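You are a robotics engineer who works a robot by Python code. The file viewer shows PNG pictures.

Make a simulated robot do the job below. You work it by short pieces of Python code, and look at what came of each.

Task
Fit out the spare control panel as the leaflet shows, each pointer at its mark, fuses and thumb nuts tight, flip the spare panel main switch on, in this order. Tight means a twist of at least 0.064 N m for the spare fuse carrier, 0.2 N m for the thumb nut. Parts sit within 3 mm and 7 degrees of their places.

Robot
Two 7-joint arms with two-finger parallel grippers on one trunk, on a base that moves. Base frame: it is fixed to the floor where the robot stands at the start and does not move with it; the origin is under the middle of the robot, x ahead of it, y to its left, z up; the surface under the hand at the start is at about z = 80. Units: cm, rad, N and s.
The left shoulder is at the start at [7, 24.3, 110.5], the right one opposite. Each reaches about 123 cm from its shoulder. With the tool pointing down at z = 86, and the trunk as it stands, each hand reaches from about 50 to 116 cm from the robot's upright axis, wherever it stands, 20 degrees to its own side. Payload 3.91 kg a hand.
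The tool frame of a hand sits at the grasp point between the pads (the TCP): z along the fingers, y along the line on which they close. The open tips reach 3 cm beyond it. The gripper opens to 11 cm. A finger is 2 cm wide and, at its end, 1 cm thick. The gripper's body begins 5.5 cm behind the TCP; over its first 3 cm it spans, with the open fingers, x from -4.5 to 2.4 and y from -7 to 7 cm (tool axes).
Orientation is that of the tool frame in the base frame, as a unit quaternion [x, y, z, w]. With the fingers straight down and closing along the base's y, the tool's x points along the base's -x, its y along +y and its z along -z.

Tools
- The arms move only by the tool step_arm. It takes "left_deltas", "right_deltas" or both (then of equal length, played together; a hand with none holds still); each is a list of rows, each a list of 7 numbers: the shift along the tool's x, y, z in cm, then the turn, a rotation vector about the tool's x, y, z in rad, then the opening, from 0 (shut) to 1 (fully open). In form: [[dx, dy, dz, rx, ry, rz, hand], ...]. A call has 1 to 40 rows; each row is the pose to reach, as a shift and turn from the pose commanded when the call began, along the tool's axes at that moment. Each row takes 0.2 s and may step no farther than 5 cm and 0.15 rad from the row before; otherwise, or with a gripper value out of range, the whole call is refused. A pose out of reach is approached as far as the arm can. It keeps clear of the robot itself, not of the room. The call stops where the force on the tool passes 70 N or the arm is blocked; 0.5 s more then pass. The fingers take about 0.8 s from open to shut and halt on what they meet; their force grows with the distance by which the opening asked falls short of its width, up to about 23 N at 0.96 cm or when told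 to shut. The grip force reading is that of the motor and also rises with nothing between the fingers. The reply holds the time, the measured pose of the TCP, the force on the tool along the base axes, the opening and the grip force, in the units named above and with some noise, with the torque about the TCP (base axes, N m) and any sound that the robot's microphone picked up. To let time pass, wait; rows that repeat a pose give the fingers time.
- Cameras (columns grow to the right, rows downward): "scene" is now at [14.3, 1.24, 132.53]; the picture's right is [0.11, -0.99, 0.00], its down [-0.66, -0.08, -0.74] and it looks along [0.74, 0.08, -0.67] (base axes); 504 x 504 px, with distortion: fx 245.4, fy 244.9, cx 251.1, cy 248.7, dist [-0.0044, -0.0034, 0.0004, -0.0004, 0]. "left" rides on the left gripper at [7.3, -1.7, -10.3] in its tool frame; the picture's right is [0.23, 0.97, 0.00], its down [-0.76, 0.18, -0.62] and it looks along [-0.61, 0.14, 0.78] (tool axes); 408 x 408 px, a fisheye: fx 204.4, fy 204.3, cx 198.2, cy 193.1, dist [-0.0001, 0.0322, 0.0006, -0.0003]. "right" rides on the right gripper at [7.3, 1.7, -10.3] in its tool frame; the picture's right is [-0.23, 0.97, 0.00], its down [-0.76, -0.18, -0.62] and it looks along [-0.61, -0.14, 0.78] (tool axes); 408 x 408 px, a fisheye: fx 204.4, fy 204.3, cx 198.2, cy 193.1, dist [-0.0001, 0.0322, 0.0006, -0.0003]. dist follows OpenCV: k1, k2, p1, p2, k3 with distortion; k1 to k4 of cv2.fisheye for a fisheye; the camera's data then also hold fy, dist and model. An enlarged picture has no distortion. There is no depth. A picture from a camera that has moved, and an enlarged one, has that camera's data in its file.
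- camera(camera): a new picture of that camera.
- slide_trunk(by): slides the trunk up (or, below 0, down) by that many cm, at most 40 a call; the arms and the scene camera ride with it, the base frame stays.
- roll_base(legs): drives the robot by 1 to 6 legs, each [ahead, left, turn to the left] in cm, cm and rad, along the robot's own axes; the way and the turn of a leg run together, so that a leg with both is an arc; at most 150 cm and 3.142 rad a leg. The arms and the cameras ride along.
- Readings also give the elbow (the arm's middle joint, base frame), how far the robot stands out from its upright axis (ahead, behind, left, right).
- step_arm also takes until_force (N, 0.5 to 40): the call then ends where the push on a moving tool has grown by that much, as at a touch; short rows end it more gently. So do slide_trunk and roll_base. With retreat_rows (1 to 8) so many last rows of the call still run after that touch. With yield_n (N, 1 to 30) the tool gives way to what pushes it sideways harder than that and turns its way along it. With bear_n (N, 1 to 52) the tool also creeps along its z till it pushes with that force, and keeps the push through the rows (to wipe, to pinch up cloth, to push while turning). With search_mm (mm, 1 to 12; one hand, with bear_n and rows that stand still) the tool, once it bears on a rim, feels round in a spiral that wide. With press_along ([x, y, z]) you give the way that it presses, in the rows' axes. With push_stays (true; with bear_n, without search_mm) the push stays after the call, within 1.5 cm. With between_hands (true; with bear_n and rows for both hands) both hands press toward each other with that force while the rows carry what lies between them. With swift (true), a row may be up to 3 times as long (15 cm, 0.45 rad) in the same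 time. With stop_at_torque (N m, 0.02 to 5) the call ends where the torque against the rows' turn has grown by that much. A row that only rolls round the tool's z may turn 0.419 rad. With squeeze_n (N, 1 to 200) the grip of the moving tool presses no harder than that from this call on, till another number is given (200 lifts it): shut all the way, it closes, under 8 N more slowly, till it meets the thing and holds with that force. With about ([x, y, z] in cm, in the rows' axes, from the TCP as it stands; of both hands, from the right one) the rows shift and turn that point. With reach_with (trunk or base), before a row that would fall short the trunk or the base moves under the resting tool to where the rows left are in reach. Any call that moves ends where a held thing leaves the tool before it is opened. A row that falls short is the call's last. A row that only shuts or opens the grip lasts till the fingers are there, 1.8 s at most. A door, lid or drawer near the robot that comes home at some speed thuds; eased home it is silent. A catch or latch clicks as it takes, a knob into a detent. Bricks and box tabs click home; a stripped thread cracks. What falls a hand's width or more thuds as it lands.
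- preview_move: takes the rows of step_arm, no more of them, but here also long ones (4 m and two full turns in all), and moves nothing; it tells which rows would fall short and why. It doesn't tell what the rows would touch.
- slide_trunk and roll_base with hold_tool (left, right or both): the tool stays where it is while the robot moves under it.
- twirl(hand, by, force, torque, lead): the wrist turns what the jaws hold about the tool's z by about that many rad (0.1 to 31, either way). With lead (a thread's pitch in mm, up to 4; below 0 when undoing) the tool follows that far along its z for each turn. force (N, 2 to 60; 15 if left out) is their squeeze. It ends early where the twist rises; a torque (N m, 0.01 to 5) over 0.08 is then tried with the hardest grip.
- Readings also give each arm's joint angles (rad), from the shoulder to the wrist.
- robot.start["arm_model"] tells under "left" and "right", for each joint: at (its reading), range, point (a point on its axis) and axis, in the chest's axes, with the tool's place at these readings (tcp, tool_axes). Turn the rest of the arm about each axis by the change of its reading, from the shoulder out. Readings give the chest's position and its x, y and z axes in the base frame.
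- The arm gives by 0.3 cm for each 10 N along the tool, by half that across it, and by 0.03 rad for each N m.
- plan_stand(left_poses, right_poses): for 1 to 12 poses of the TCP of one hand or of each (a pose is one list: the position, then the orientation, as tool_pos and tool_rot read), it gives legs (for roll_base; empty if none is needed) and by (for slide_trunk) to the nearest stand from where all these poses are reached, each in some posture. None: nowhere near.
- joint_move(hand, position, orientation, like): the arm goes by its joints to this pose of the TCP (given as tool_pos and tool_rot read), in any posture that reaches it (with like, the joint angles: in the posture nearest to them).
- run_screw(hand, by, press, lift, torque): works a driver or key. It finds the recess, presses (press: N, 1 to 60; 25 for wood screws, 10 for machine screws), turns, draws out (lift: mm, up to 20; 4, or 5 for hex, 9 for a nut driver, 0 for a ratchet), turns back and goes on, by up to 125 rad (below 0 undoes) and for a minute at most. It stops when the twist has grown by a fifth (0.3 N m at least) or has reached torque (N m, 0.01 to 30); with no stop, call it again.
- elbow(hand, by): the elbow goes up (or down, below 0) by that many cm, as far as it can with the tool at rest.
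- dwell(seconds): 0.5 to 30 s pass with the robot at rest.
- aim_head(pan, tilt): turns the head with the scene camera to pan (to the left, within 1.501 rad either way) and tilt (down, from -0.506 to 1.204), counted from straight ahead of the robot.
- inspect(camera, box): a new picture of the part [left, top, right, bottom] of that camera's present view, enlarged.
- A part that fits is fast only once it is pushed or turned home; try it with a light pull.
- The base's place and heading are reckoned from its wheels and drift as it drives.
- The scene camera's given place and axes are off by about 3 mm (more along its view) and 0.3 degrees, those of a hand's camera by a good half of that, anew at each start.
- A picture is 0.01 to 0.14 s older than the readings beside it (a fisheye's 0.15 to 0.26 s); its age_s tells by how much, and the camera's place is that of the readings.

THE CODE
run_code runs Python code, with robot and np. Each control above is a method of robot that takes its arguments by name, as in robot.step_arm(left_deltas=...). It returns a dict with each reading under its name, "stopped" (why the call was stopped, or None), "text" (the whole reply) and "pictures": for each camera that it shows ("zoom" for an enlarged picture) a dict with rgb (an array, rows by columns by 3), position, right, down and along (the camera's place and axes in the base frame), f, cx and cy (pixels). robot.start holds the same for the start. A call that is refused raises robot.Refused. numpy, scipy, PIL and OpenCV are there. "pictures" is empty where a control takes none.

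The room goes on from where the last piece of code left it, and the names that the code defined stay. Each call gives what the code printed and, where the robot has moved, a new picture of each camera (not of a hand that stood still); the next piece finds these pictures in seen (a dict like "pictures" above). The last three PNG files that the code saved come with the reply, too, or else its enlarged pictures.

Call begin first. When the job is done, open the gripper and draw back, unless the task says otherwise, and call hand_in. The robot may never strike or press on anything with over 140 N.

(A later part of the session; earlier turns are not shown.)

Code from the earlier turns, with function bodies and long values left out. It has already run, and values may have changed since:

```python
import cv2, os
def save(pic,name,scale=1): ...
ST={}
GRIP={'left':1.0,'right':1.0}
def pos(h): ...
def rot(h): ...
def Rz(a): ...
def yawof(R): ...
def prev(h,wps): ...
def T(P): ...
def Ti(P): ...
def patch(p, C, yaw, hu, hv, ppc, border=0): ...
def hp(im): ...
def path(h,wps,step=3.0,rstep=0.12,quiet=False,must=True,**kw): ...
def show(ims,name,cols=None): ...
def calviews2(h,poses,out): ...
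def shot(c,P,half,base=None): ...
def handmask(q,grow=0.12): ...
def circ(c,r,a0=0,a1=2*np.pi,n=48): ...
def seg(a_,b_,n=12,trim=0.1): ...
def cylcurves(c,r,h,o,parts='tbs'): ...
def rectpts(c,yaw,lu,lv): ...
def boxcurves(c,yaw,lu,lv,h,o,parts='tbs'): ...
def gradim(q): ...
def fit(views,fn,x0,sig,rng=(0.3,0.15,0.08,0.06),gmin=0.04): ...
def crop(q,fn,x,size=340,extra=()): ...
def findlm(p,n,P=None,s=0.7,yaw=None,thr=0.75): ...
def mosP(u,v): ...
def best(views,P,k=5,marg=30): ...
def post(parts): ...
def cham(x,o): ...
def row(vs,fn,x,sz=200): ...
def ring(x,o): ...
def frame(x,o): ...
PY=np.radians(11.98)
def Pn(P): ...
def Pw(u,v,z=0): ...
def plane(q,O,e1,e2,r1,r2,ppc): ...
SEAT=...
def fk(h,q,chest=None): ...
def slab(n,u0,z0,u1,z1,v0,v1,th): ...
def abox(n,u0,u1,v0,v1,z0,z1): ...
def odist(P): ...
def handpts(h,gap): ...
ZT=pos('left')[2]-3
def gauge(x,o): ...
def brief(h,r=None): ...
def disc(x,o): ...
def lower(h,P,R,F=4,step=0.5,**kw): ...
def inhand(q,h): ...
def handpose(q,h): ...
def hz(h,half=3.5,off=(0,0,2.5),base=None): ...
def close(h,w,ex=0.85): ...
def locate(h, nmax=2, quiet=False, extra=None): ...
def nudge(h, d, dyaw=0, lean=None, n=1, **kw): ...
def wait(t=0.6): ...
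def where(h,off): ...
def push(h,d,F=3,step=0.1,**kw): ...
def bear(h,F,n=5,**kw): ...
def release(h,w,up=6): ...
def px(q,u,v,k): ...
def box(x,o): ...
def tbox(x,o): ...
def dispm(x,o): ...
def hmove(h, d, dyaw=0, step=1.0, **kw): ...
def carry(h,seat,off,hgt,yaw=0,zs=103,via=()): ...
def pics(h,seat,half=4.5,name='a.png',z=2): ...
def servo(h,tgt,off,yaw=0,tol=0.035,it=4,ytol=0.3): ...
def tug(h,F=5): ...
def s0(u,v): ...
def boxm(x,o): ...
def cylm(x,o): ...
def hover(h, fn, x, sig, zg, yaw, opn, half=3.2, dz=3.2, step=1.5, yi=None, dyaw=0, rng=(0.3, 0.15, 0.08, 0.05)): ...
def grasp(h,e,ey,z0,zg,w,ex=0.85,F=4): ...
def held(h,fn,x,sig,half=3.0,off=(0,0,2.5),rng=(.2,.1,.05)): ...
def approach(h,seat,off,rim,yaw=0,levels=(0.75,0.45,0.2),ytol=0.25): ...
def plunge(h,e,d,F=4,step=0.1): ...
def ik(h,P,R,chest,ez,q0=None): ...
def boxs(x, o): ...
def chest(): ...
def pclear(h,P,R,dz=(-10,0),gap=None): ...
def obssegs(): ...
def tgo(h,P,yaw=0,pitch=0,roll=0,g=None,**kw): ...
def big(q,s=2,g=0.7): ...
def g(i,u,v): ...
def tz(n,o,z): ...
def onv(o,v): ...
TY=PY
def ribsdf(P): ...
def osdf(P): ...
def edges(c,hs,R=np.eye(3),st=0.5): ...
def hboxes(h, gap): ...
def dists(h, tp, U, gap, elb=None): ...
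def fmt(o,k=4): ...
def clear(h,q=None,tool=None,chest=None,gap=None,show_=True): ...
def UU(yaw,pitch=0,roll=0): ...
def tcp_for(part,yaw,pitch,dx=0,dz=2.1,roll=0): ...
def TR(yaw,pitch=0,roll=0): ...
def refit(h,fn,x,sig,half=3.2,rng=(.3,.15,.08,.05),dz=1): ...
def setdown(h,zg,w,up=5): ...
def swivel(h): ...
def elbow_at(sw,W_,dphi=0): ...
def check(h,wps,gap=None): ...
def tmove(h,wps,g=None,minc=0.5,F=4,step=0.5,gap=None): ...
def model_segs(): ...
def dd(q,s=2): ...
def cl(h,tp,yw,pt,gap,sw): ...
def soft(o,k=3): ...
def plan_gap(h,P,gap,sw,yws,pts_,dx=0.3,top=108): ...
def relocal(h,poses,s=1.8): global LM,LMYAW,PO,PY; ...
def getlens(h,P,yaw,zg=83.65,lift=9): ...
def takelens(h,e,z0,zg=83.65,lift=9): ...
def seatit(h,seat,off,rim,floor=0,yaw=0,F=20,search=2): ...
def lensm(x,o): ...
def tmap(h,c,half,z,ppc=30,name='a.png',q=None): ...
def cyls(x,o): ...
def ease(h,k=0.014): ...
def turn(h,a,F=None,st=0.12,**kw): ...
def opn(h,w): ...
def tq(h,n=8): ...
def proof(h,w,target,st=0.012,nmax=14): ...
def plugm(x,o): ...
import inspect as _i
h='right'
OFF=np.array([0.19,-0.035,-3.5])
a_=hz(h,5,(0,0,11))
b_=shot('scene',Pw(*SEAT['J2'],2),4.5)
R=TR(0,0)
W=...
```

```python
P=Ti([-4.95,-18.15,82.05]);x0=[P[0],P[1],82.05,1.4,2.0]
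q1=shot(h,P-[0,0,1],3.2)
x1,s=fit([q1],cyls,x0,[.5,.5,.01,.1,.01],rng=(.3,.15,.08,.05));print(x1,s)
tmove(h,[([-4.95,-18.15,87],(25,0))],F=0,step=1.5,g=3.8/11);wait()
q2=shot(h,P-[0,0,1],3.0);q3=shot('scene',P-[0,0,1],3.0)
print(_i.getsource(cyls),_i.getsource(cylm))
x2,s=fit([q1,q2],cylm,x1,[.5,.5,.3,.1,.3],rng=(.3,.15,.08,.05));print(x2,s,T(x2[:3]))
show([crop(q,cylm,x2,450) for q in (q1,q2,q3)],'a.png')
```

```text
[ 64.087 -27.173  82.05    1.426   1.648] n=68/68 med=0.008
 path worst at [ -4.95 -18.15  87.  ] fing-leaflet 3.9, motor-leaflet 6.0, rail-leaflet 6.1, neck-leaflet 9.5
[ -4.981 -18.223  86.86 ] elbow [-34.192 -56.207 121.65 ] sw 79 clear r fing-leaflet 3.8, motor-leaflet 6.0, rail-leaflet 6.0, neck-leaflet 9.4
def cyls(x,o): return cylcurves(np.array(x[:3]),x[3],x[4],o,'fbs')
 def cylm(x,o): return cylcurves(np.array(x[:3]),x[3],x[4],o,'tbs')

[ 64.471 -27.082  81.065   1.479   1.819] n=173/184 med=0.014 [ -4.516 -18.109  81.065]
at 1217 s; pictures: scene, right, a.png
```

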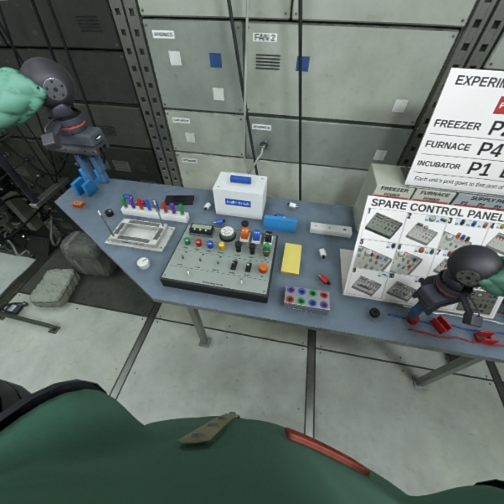

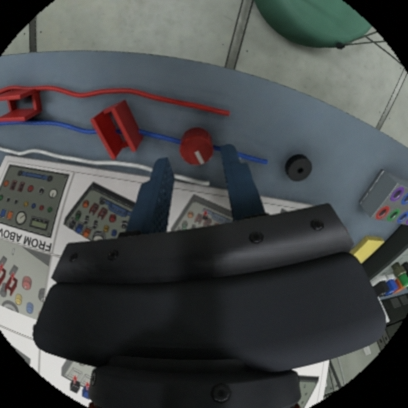

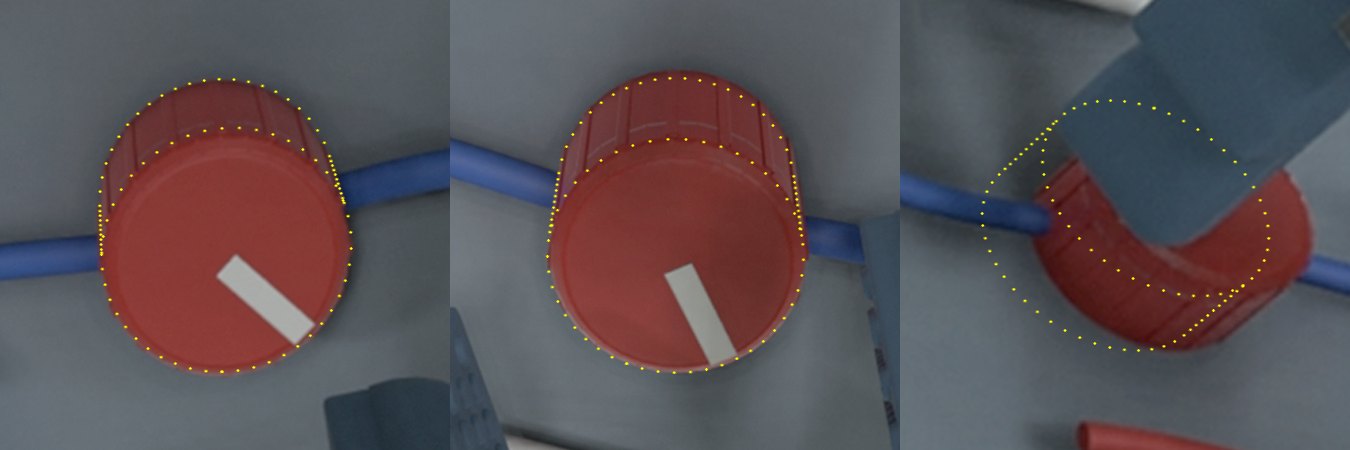

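```python
def cylt(x,o): return cylcurves(np.array([x[0],x[1],ZT+x[4]]),x[3],x[4],o,'tbs')
for q in (q1,q2,q3):
    x2,s=fit([q],cylt,[*x1[:2],81.8,1.42,1.75],[.5,.5,.01,.1,.3],rng=(.3,.15,.08,.05));print(x2,s,T(x2[:3]))
x2,s=fit([q2],cylt,[*x1[:2],81.8,1.42,1.75],[.5,.5,.01,.1,.3],rng=(.3,.15,.08,.05))
show([crop(q,cylt,x2,450) for q in (q1,q2,q3)],'a.png')
```

```text
[ 64.219 -27.145  81.8     1.446   1.703] n=91/92 med=0.010 [ -4.776 -18.119  81.8  ]
[ 64.032 -27.252  81.8     1.39    1.88 ] n=91/92 med=0.010 [ -4.981 -18.184  81.8  ]
[ 64.113 -27.328  81.8     1.419   1.814] n=70/92 med=0.016 [ -4.917 -18.276  81.8  ]
at 1217 s; pictures: a.png
```

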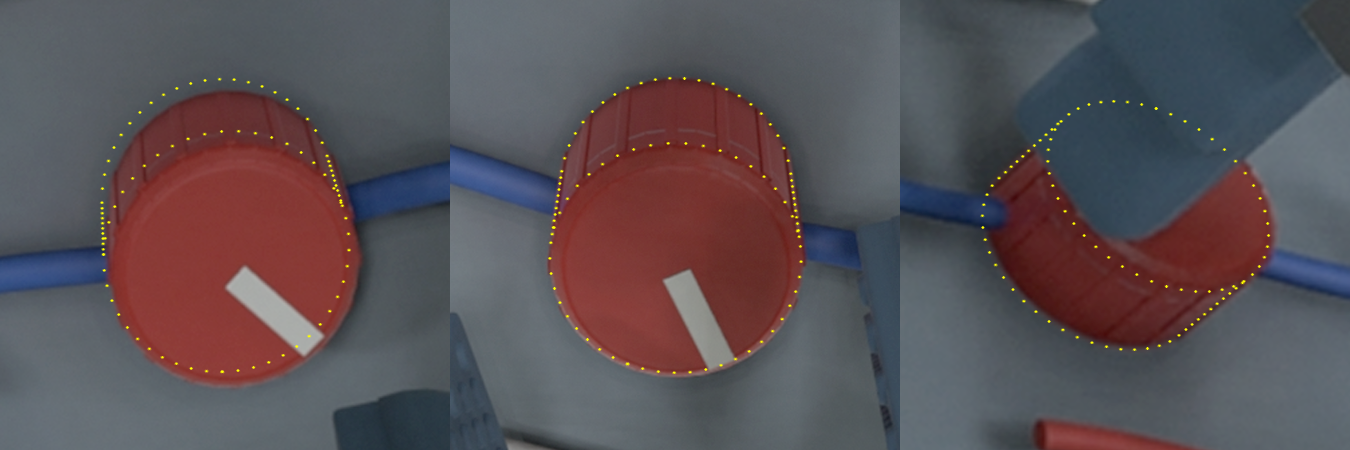

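```python
def pointer(q,C,r,dark=False,yaw=0):
    ppc=100;im,_=patch(q,C,yaw,r*1.15,r*1.15,ppc);N=im.shape[0];c=(N-1)/2
    g=im.min(2).astype(float) if not dark else -im.mean(2)
    yy,xx=np.mgrid[:N,:N];u=(c-yy)/ppc;v=(c-xx)/ppc;rr=np.hypot(u,v);m=rr<r*0.88
    lo=np.median(g[m]);hi=np.percentile(g[m],98);B=((g>(lo+hi)/2)&m).astype(np.uint8)
    n,lab,st,_=cv2.connectedComponentsWithStats(B);k=1+np.argmax(st[1:,4]);B=lab==k
    Pts=np.c_[u[B],v[B]];cen=Pts.mean(0);w,V=np.linalg.eigh(np.cov(Pts.T));d=V[:,1]*np.sign(V[:,1]@cen)
    a1=np.degrees(np.arctan2(d[1],d[0]));a2=np.degrees(np.arctan2(cen[1],cen[0]))
    o=im.copy();cv2.line(o,(int(c),int(c)),(int(c-d[1]*r*ppc),int(c-d[0]*r*ppc)),(0,255,0),1)
    print(' pointer axis %.1f centroid %.1f'%(a1,a2));return a1,a2,cv2.resize(o,(450,450))
x2[2]=ZT+1.8
tp,U=handpose(q2,h);e=U.T@(np.array([x2[0],x2[1],tp[2]])-tp);print(e)
z0=(tp[2]+pos(h)[2])/2
zg=grasp(h,e,0,z0,83.4,2.8);print(zg)
hmove(h,[0,0,6],step=1);wait()
xh,im,q=held(h,cylm,[0,0,ZT+1.8-zg,1.41,1.8],[.3,.3,.02,.05,.1])
a1,a2,im2=pointer(q,xh[:3],1.41)
show([im,im2],'a.png')
```

```text
[ 0.03  -0.027  0.   ]
r p=[ 64.13 -27.29  83.61] yaw=37.0 tilt=0.2 F=[0.4, 0.3, 0.5] T=[0.01, 0.01, -0.05] gap=2.71 gf=16.2
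83.53
held [ 0.014 -0.036 -1.71   1.444  1.779] n=42/92 med=0.007
 pointer axis 12.1 centroid 4.7
at 1224 s; pictures: scene, right, a.png
```

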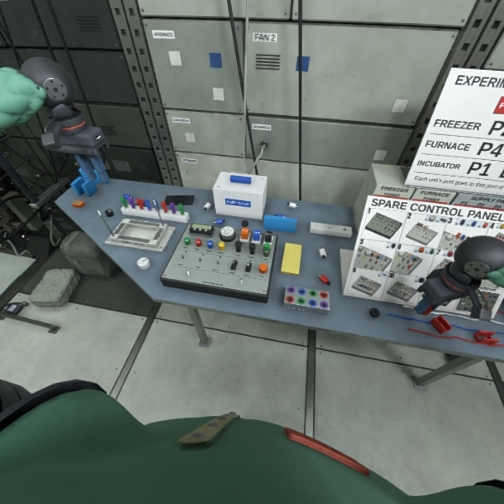

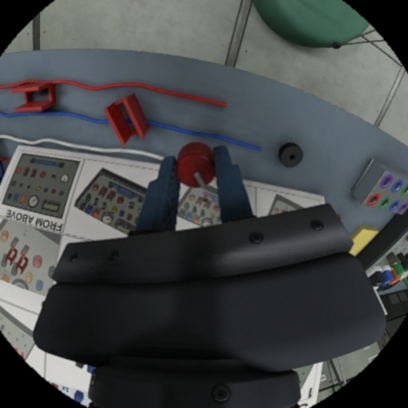

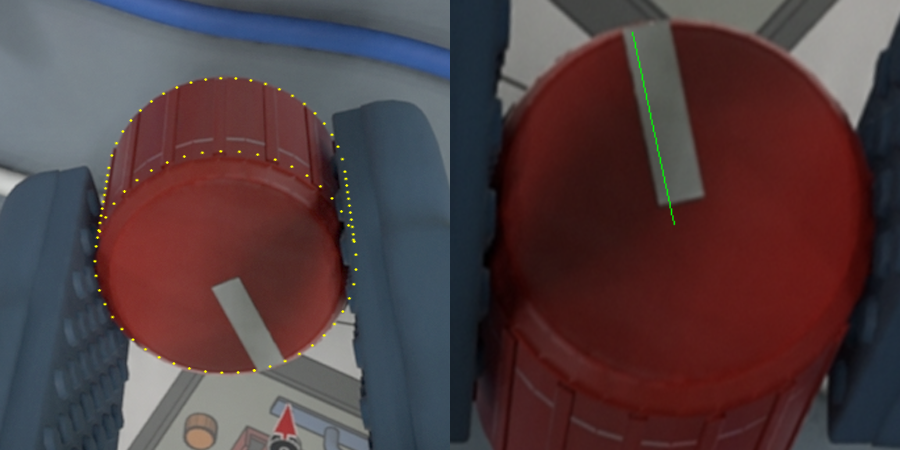

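```python
OFF=np.array([0.015,-0.035,ZT-zg]);YK=-12.1
tmove(h,[([-8,-18,101],(15,0)),([-9,0,102],(0,0)),([-4,20,101],(-12,0))],F=0,step=3)
carry(h,SEAT['level'],OFF,3.0,YK,zs=99);wait()
c=where(h,OFF);pics(h,SEAT['level'],4)
```

```text
path worst at [ -5.027 -18.264  90.32 ] fing-leaflet 5.9, motor-leaflet 7.7, rail-leaflet 7.8, neck-leaflet 11.2
[ -4.159  19.999 100.82 ] elbow [ -2.28  -30.113 124.13 ] sw 88 clear r fore-rib 17.1, fing-leaflet 20.1, rail-leaflet 20.2, motor-leaflet 21.1
r p=[57.89 31.02 91.41] yaw=0.5 tilt=0.3 F=[0.5, -0.4, -0.7] T=[0.06, -0.01, 0.01] gap=2.71 gf=16.3
clear r fore-rib 8.9, motor-coldbox 21.2, rail-vials 21.5, fing-vials 22.5
 part at [ 0.081 -0.071  3.306] n 10 yaw -11.69 F [-0.3, 0.2, 0.2]
at 1235 s; pictures: scene, right, a.png
```

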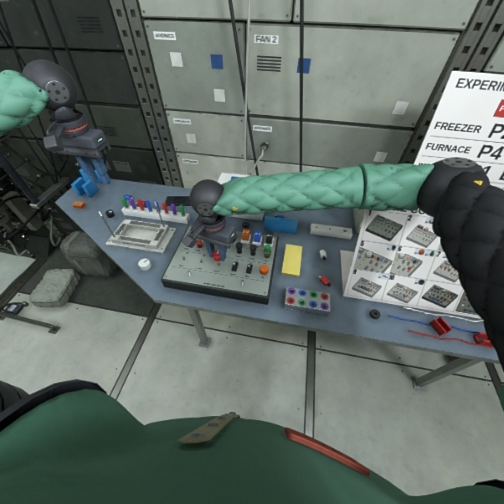

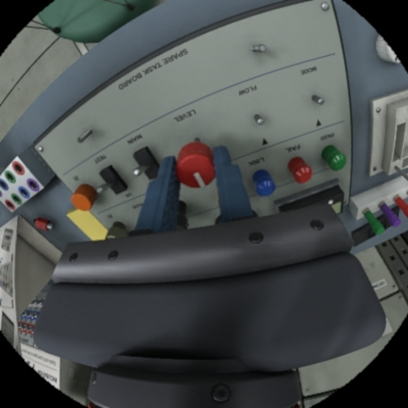

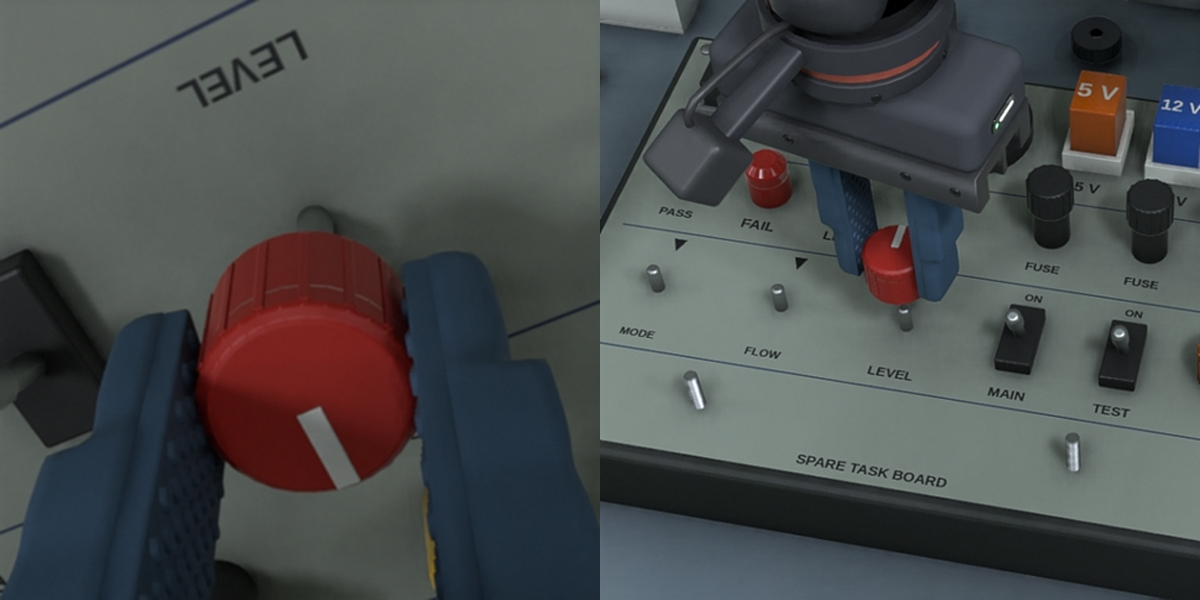

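```python
nudge(h,[0,0,-0.7],n=2)
e,cur=approach(h,SEAT['level'],OFF,1.3,YK)
r=plunge(h,e,cur[2]+0.2);c=where(h,OFF)
pics(h,SEAT['level'],3.5)
```

```text
n=9 err [-0.117  0.125] above rim 1.31 yaw -0.40 lean [0.205 0.309]
 n=10 err [ 0.008 -0.027] above rim 0.76 yaw 0.09 lean [0.28  0.319]
 n=10 err [ 0.064 -0.025] above rim 0.42 yaw 0.09 lean [0.242 0.331]
 n=10 err [0.012 0.035] above rim 0.20 yaw 0.09 lean [0.22  0.329]
r p=[57.85 31.12 88.39] yaw=0.0 tilt=0.5 F=[1.8, -2.0, 0.3] T=[-0.05, -0.04, -0.01] gap=2.71 gf=16.5 | stopped in row 13 (right hand): the force on the tool changed by as much as was asked
 part at [ 0.07  -0.005  0.358] n 9 yaw -12.21 F [3.2, -1.2, -0.1]
at 1244 s; pictures: scene, right, a.png
```

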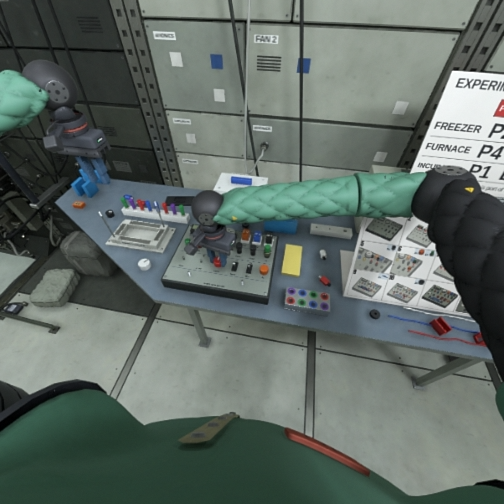

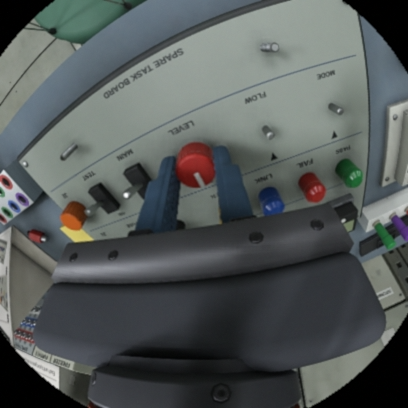

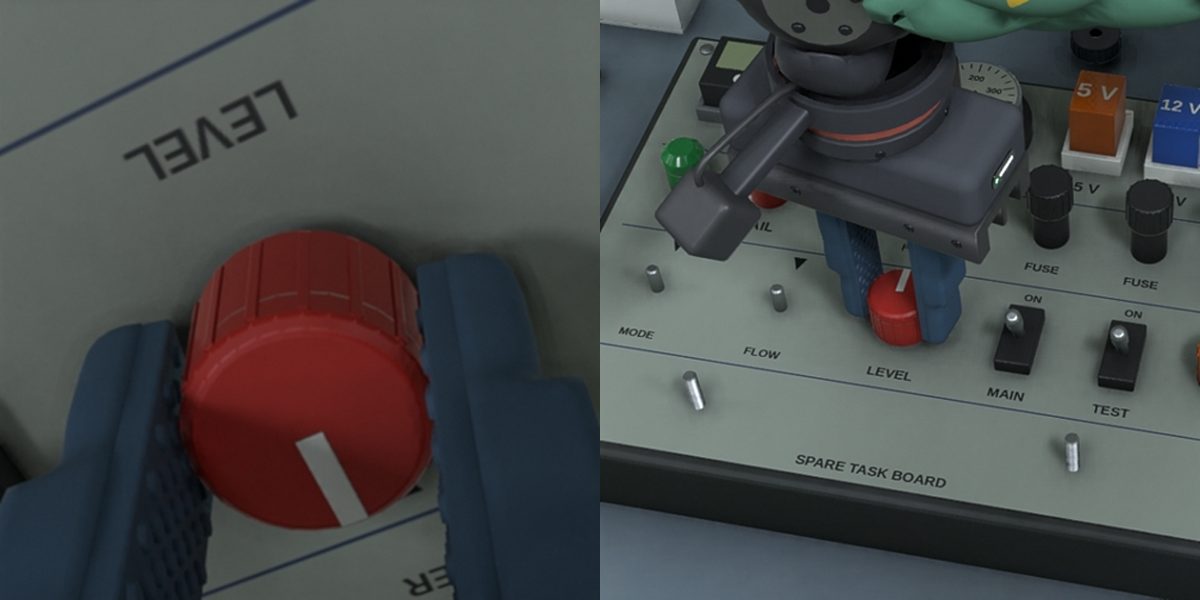

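```python
ease(h);r=bear(h,10,10);c=where(h,OFF)
if 'heard' not in r['text']: r=bear(h,18,10);c=where(h,OFF)
pics(h,SEAT['level'],3.5)
```

```text
ease [ 3.7 -2.  -0.5] -> [-0.6, -1.4, -0.2]
r p=[57.83 31.13 87.89] yaw=0.0 tilt=0.3 F=[-0.9, -0.9, 9.8] T=[0.04, -0.02, -0.02] gap=2.71 gf=16.4 | heard: snap
 part at [ 0.092 -0.043 -0.073] n 8 yaw -12.21 F [-0.9, -2.4, 8.7]
at 1249 s; pictures: scene, right, a.png
```

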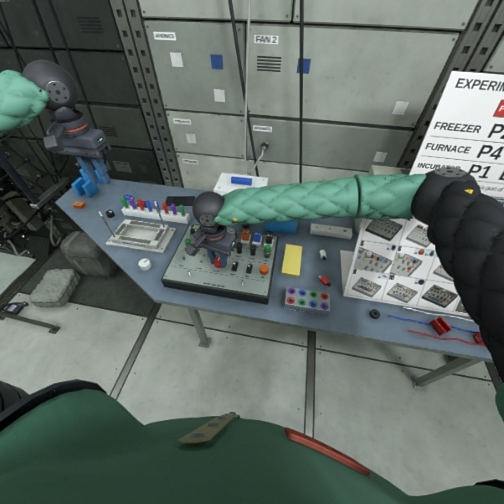

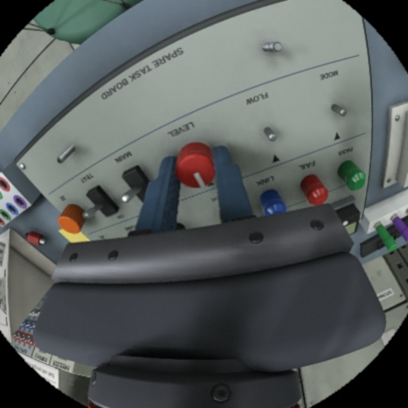

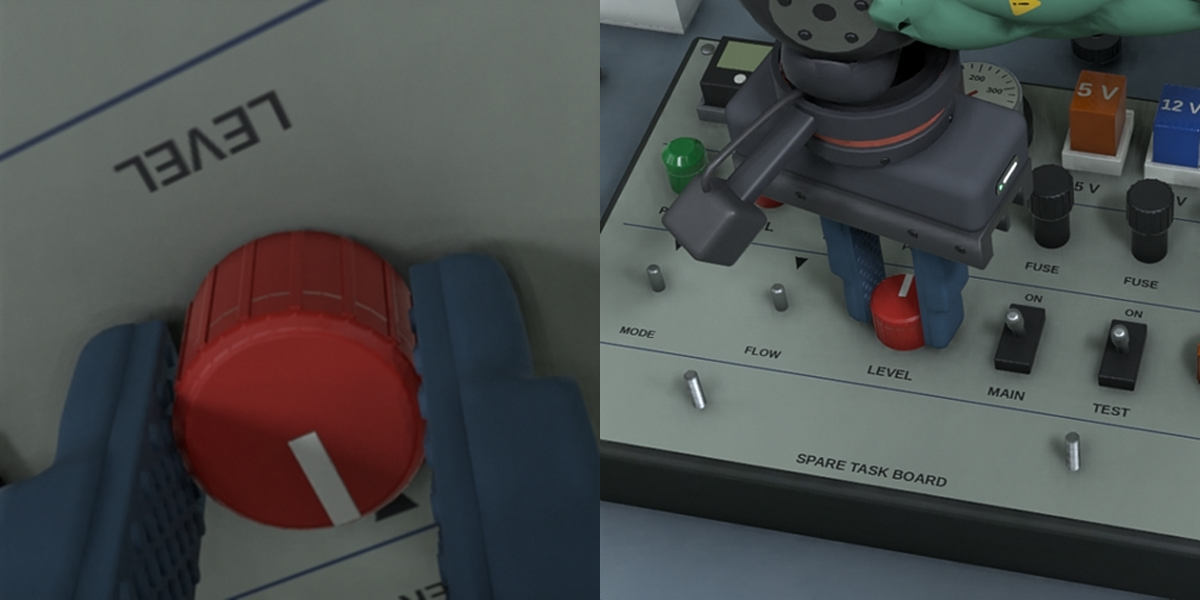

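```python
tug(h);release(h,3.5,5);nudge(h,[3,0,0],12,n=3);wait()
tp,U,n,o=locate(h)
q=shot(h,Pw(0.5,0,1),3.5)
a1,a2,im=pointer(q,Pw(0,0,2.0),1.41,yaw=PY)
im2,_=patch(q,Pw(0.5,0,0),PY,3.5,3.5,64)
show([im,cv2.resize(im2,(450,450))],'a.png')
```

```text
tug: held rose 0.00 [-0.8, 0.7, -1.0]
r p=[58.02 31.03 93.13] yaw=-0.1 tilt=0.3 F=[0.4, 0.6, 0.0] T=[-0.04, 0.0, 0.01] gap=3.50 gf=0.1
locate n=12 panel [3.084 0.066 8.499] yaw -0.28 lean [0.146 0.365] vs reading [-0.13   0.038  0.019]
 pointer axis -0.7 centroid 5.3
at 1258 s; pictures: scene, right, a.png
```

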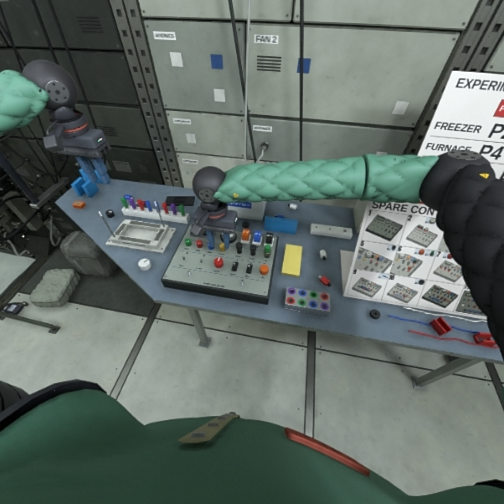

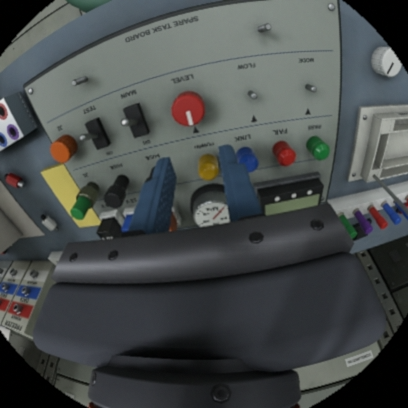

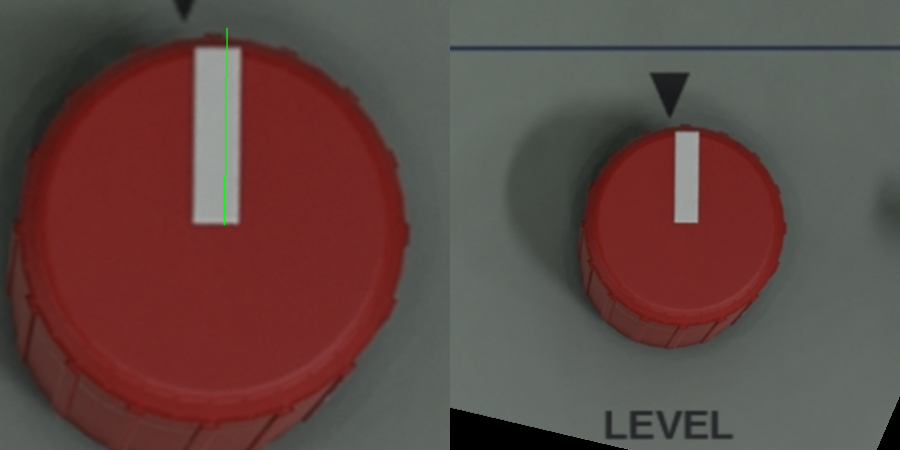

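```python
tmove('right',[([0,35,101],(0,0)),([-4,15,103],(0,0)),([-8,0,103],(0,0)),([-8,-25,100],(0,0))],F=0,step=3)
h='left';print(T(pos(h)),yawof(rot(h)),ST['left_joint angles'])
for yw in (-83,-60,-45):
    W=[(Ti([15,85,106]),TR(yw/2,0),None),(Ti([19.9,91.1,100]),TR(yw,0),None),(Ti([19.9,91.1,83.4]),TR(yw,0),None)]
    check(h,W,4.0);prev(h,W)
```

```text
path worst at [ 3.868 39.674 93.755] fore-rib 9.5, motor-coldbox 19.0, fing-vials 20.7, rail-coldbox 20.9
[ -8.059 -25.022  99.9  ] elbow [-45.043 -58.545 125.15 ] sw 86 clear r fing-leaflet 14.0, motor-leaflet 15.3, rail-leaflet 16.9, neck-leaflet 18.5
[  4.388  71.118 112.02 ] 12.06012978428184 [1.443, 1.445, -1.332, 2.056, 1.604, -1.676, 0.621]
 path worst at [19.9 91.1 83.4] motor-vials 1.5, rail-vials 3.1, fing-vials 4.5, neck-vials 5.3
every row is in reach
 path worst at [19.9 91.1 83.4] motor-vials 1.5, rail-vials 3.1, fing-vials 4.4, neck-vials 5.3
every row is in reach
 path worst at [19.9 91.1 83.4] motor-vials 1.5, rail-vials 2.6, fing-vials 3.8, neck-vials 5.3
every row is in reach
at 1265 s; pictures: scene, right
```

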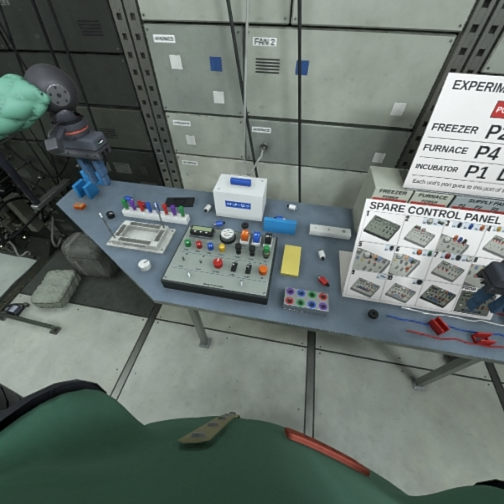

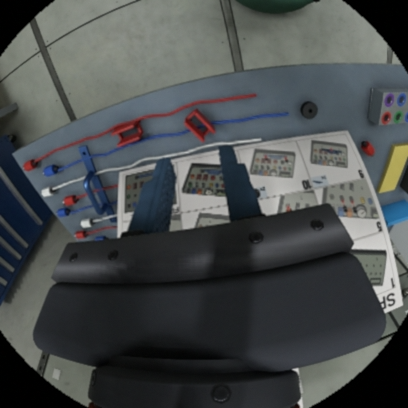

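```python
tmove(h,[([15,85,106],(-35,0)),([19.9,91.1,100],(-72,0))],F=0,step=3,g=4.0/11)
tmove(h,[([19.9,91.1,92],(-72,0))],F=0,step=2);wait()
q1=tmap(h,(19.9,90),7,81.8,ppc=50,name='a.png')
b_=shot('scene',Ti([20,88,84]),8);save(cv2.resize(b_['rgb'],(700,700)),'b.png')
```

```text
path worst at [ 15.98  86.22 104.8 ] fing-rod1 9.4, rail-rod1 16.1, motor-rod1 18.4, neck-rod1 20.3
[19.758 91.042 99.92 ] elbow [-30.542  94.395 122.04 ] sw -90 clear l fing-vials 10.2, fing-rod1 12.0, rail-rod1 14.3, motor-rod1 16.9
 path worst at [19.9 91.1 92. ] fing-vials 5.0, motor-vials 9.9, rail-rod1 9.9, fing-rod1 11.9
[20.002 91.276 92.01 ] elbow [-29.652  93.675 120.03 ] sw -86 clear l fing-vials 5.1, motor-vials 9.8, rail-vials 10.0, rail-rod1 10.1
at 1271 s; pictures: scene, left, a.png, b.png
```

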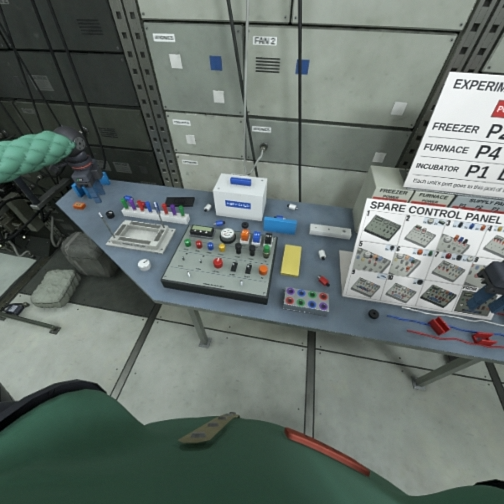

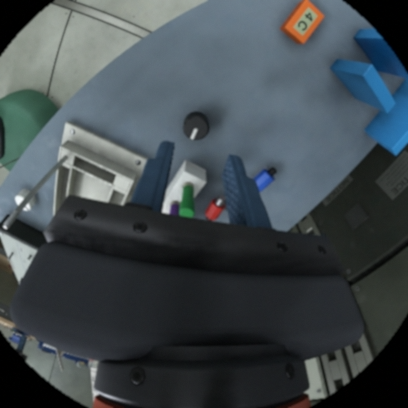

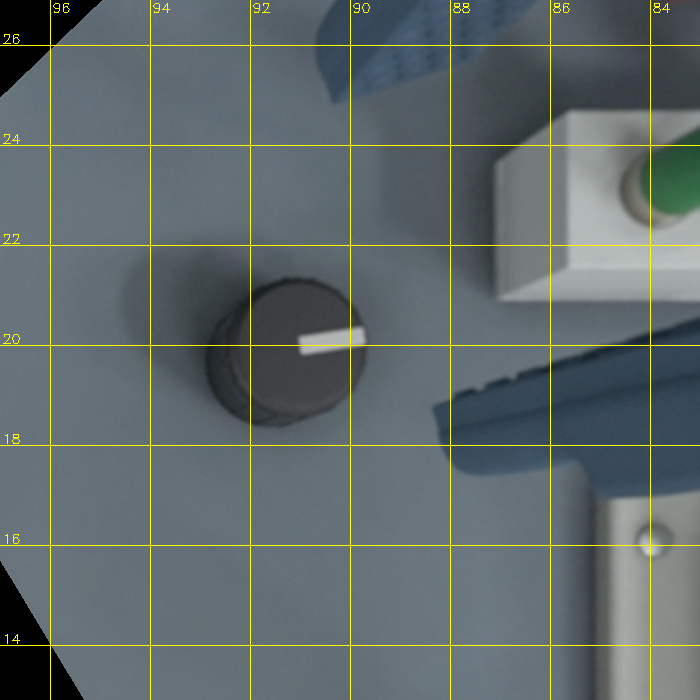

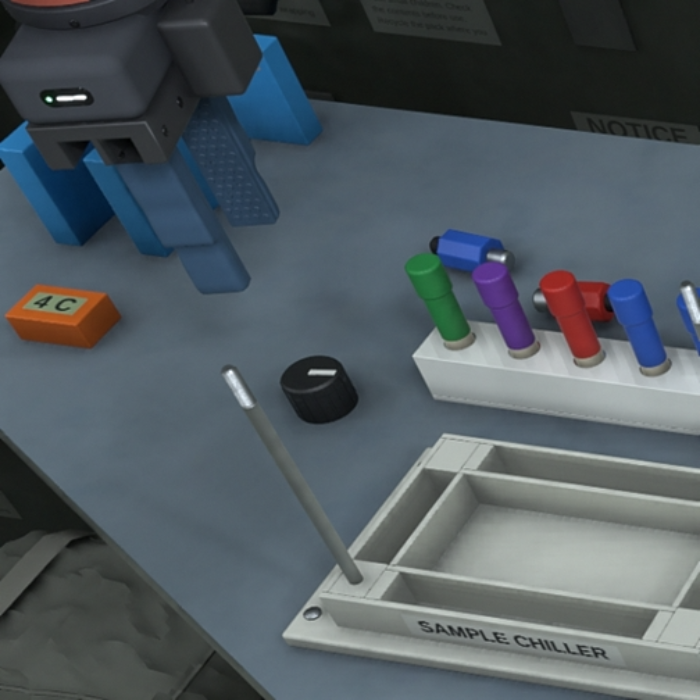

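```python
P=Ti([19.98,91.05,81.8]);x0=[P[0],P[1],81.8,1.41,1.8]
x2,e,ey,z0,im=hover(h,cylt,x0,[.5,.5,.01,.05,.1],83.4,np.degrees(TY)-72,3.8,half=3.0,dz=3.5)
save(im,'b.png')
zg=grasp(h,e,0,z0,83.4,2.8);print(zg)
hmove(h,[0,0,7],step=1);wait()
xh,im,q=held(h,cylm,[0,0,ZT+1.8-zg,1.41,1.8],[.3,.3,.02,.05,.1])
a1,a2,im2=pointer(q,xh[:3]+np.array([0,0,0.2]),1.41)
show([im,im2],'a.png')
```

```text
clear l fing-vials 4.6, motor-vials 4.7, rail-vials 5.1, neck-vials 8.1
hover fit [65.678 84.876 81.8    1.408  1.909] n=92/92 med=0.007 err [-0.143 -0.123] yaw 0.00 z 86.85763129178082
l p=[65.63 84.75 83.44] yaw=-60.0 tilt=0.4 F=[0.8, 0.1, 0.1] T=[-0.02, 0.03, 0.03] gap=2.68 gf=18.5
83.42333333333333
held [ 0.076  0.023 -1.603  1.383  2.087] n=50/92 med=0.007
 pointer axis -10.2 centroid -12.0
at 1280 s; pictures: scene, left, b.png, a.png
```

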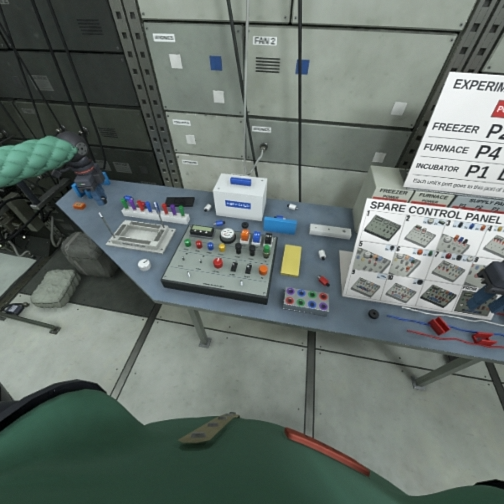

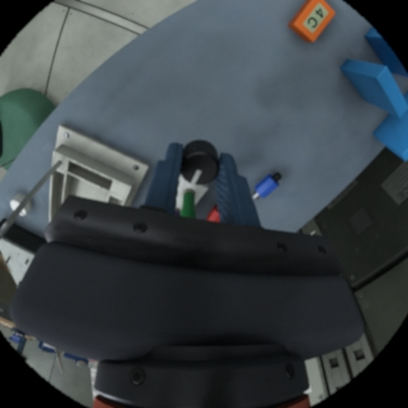

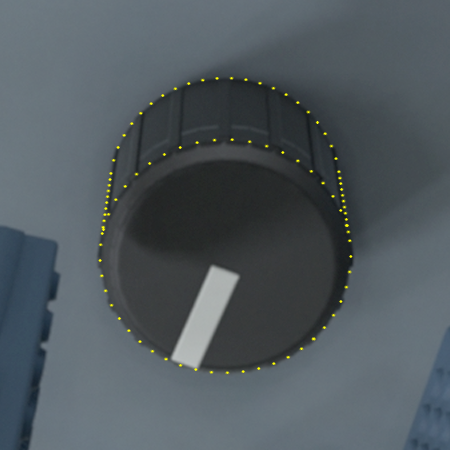

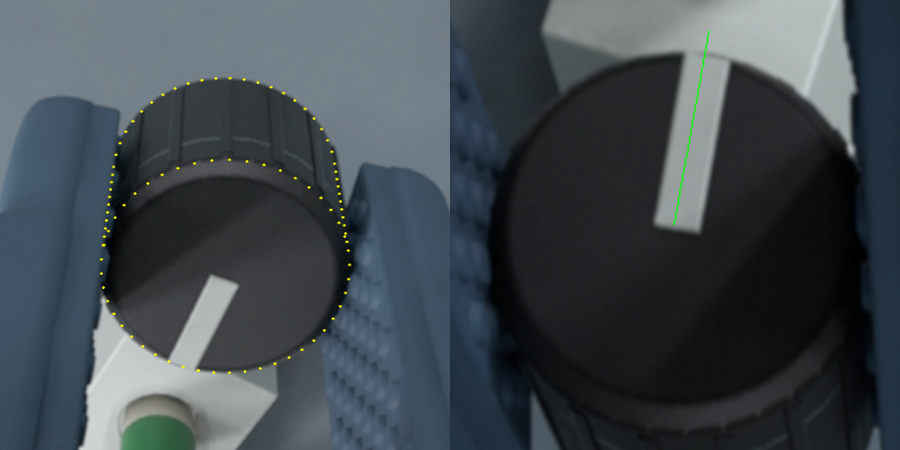

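```python
def heldcyl(q,zb,r,hh):
    fn=lambda x,o: cylcurves(np.array([x[0],x[1],zb+x[4]]),x[3],x[4],o,'tbs')
    x,s=fit([q],fn,[0,0,zb+hh,r,hh],[.3,.3,.01,.05,.15],rng=(.2,.1,.05));print('heldcyl',x,s);return x,crop(q,fn,x,450)
xk,im=heldcyl(q,ZT-zg,1.41,1.9)
OFF=np.array([xk[0],xk[1],ZT-zg]);YK=10.2
tmove(h,[([19.9,91.1,104],(-72,0)),([10,70,104],(-20,0)),([1,46,101],(10,0))],F=0,step=3)
carry(h,SEAT['flow'],OFF,2.5,YK,zs=99);wait()
c=where(h,OFF);pics(h,SEAT['flow'],4)
```

```text
heldcyl [-0.07  -0.013 -1.503  1.356  2.044] n=50/92 med=0.007
 path worst at [19.946 91.169 91.362] fing-vials 4.6, motor-vials 9.3, rail-vials 9.4, rail-rod1 9.8
[  1.001  45.861 100.6  ] elbow [-22.528  90.344 119.09 ] sw -94 clear l fing-rod2 21.9, rail-rod2 22.2, motor-rod2 23.3, fing-vials 23.8
l p=[56.86 36.65 90.71] yaw=22.4 tilt=0.3 F=[-0.2, 0.7, -0.5] T=[-0.02, 0.0, 0.02] gap=2.68 gf=18.9
clear l rail-rod2 18.9, motor-vials 19.4, motor-rod2 20.0, fing-vials 20.7
 part at [0.113 5.688 2.844] n 9 yaw 10.25 F [-0.7, -0.5, -0.3]
at 1290 s; pictures: scene, left, a.png
```

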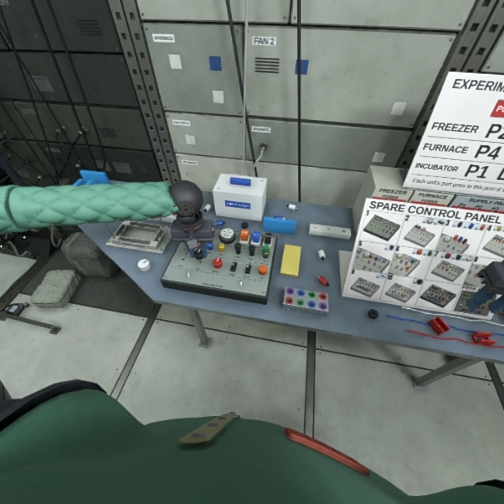

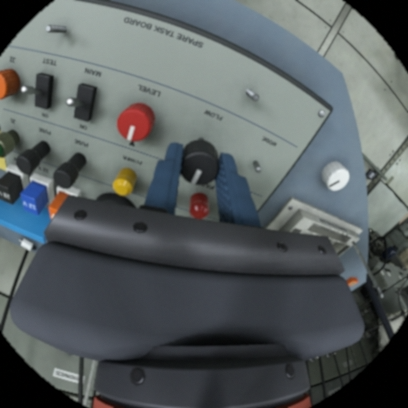

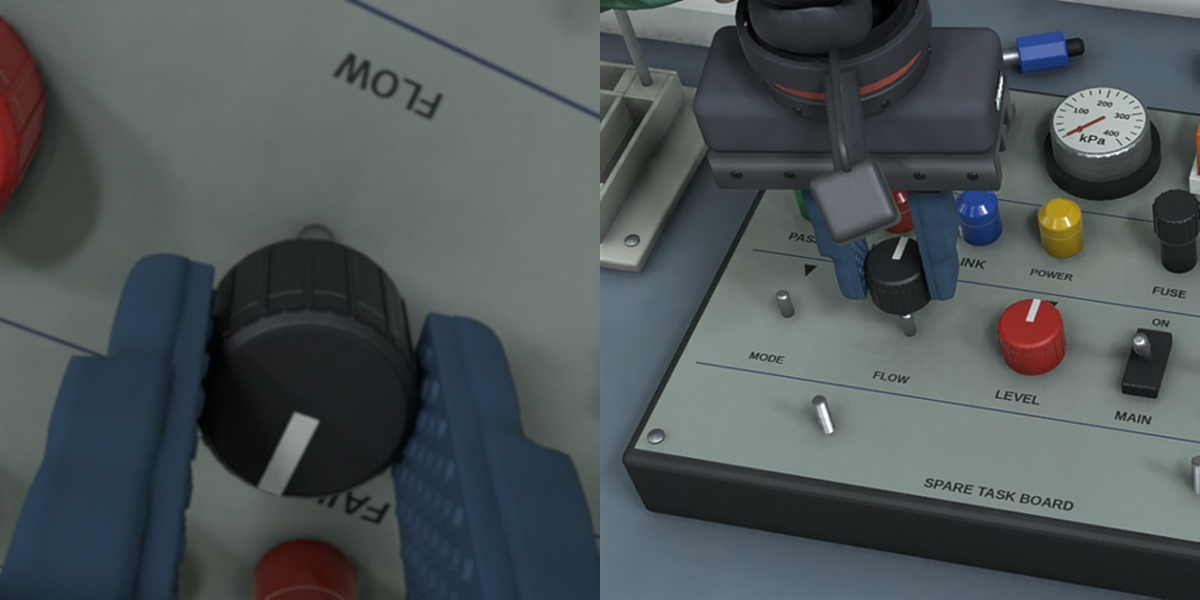

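```python
OFF=np.array([0.03,0.01,ZT-zg])
e,cur=approach(h,SEAT['flow'],OFF,1.3,YK)
r=plunge(h,e,cur[2]+0.2);c=where(h,OFF)
pics(h,SEAT['flow'],3.5)
```

```text
n=9 err [-0.203  0.072] above rim 1.54 yaw -0.05 lean [-0.144 -0.058]
 n=10 err [-0.037 -0.102] above rim 0.77 yaw -0.07 lean [-0.194 -0.077]
 n=10 err [0.009 0.02 ] above rim 0.40 yaw -0.05 lean [-0.156 -0.056]
 n=10 err [0.047 0.025] above rim 0.25 yaw -0.06 lean [-0.192 -0.046]
l p=[56.64 36.75 89.16] yaw=22.4 tilt=0.4 F=[1.3, 0.7, 0.3] T=[0.01, -0.06, 0.01] gap=2.68 gf=18.6 | stopped in row 7 (left hand): the force on the tool changed by as much as was asked
 part at [0.02  5.811 1.141] n 10 yaw 10.28 F [2.5, 3.8, 1.4]
at 1297 s; pictures: scene, left, a.png
```

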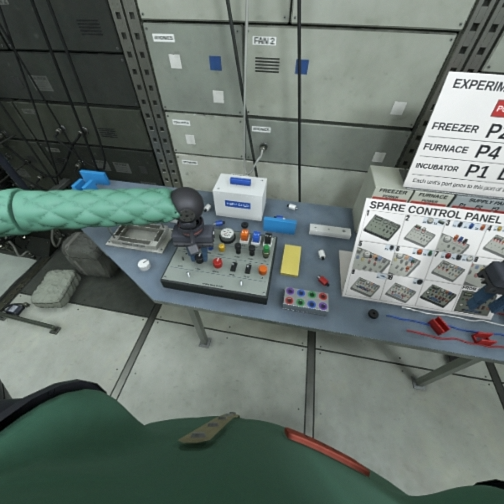

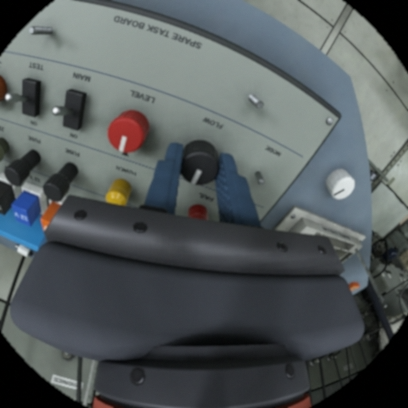

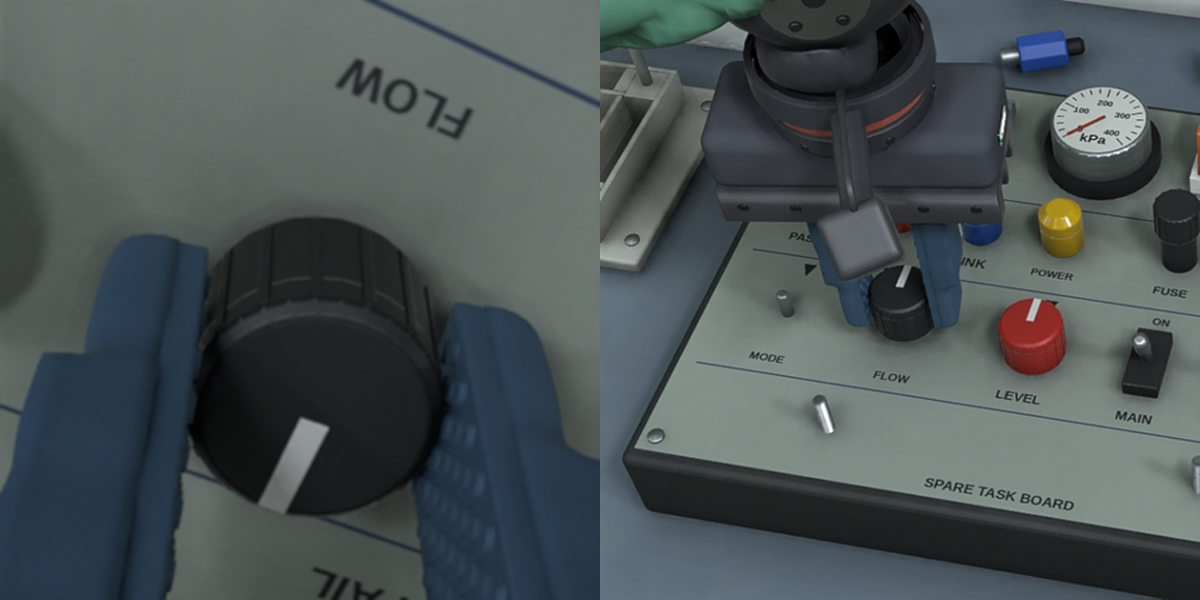

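```python
ease(h);r=bear(h,9,12);c=where(h,OFF)
if 'heard' not in r['text']: ease(h);r=bear(h,16,10);c=where(h,OFF)
pics(h,SEAT['flow'],3.5)
```

```text
ease [1.7 3.5 0.2] -> [2.2, 0.0, 0.6]
l p=[56.49 36.7  87.92] yaw=22.4 tilt=0.4 F=[1.0, 2.2, 9.2] T=[0.02, -0.03, 0.0] gap=2.68 gf=18.5 | heard: snap
 part at [0.049 5.825 0.042] n 7 yaw 10.28 F [0.8, 2.1, 8.1]
at 1303 s; pictures: scene, left, a.png
```

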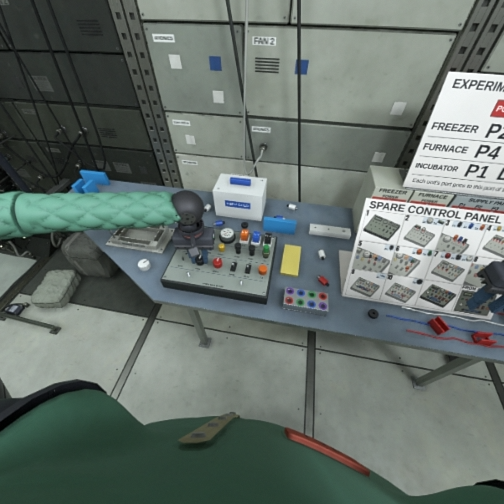

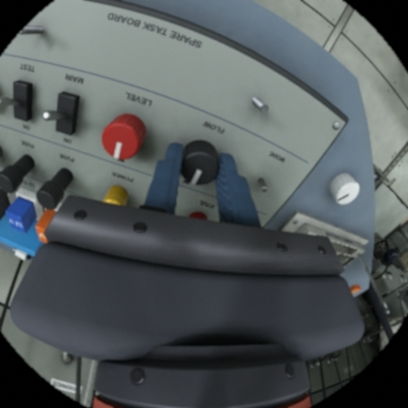

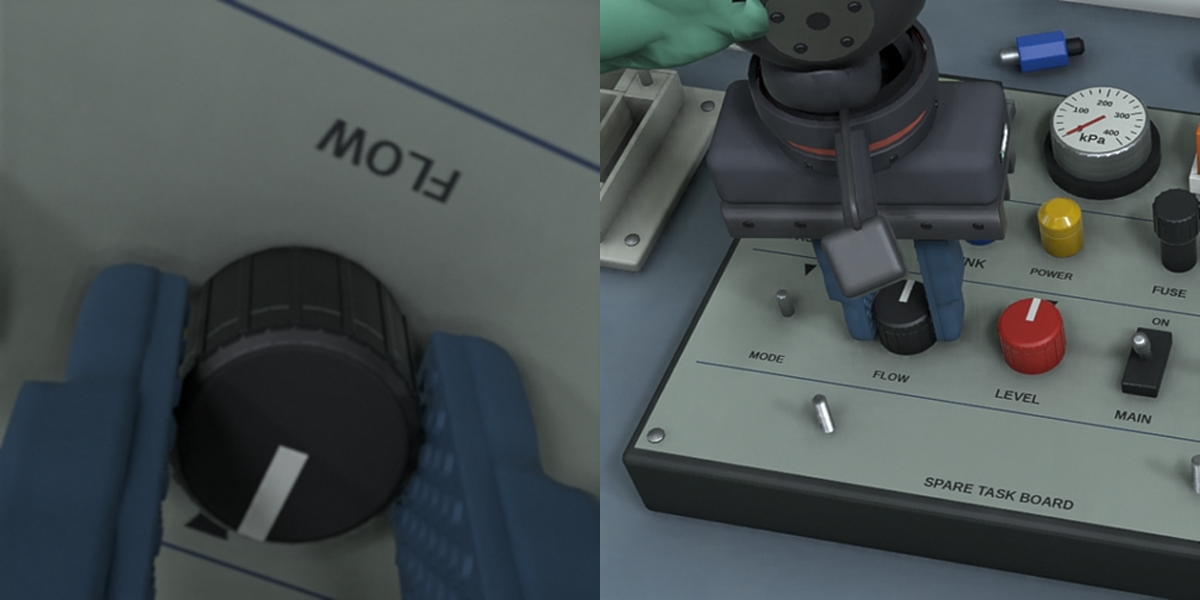

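```python
tug(h);release(h,3.5,5);nudge(h,[3,0,0],-10,n=3);wait()
q=shot(h,Pw(0.5,5.8,1),3.5)
a1,a2,im=pointer(q,Pw(0,5.8,2.0),1.41,yaw=PY)
im2,_=patch(q,Pw(0.5,5.8,0),PY,3.5,3.5,64)
show([im,cv2.resize(im2,(450,450))],'b.png')
tmove(h,[([2,47,98],(0,0)),([-1.3,64.5,98],(-20,0)),([-1.3,64.5,92],(-20,0))],F=0,step=2.5,g=4.6/11);wait()
q1=tmap(h,(-1,65),7,81.9,ppc=50,name='a.png')
```

```text
tug: held rose 0.01 [2.2, 0.3, -2.9]
l p=[56.48 36.66 92.92] yaw=22.4 tilt=0.2 F=[-0.1, 0.2, -0.9] T=[0.03, 0.01, 0.01] gap=3.51 gf=0.0
 pointer axis -0.6 centroid 19.4
 path worst at [-1.3 64.5 92. ] rail-rod1 12.2, motor-rod2 12.6, fing-rod1 13.7, neck-rod2 15.7
[-1.48  64.615 91.71 ] elbow [-38.713  96.692 122.04 ] sw -83 clear l rail-rod1 12.1, motor-rod2 12.7, fing-rod1 13.7, neck-rod2 15.7
at 1316 s; pictures: scene, left, b.png, a.png
```

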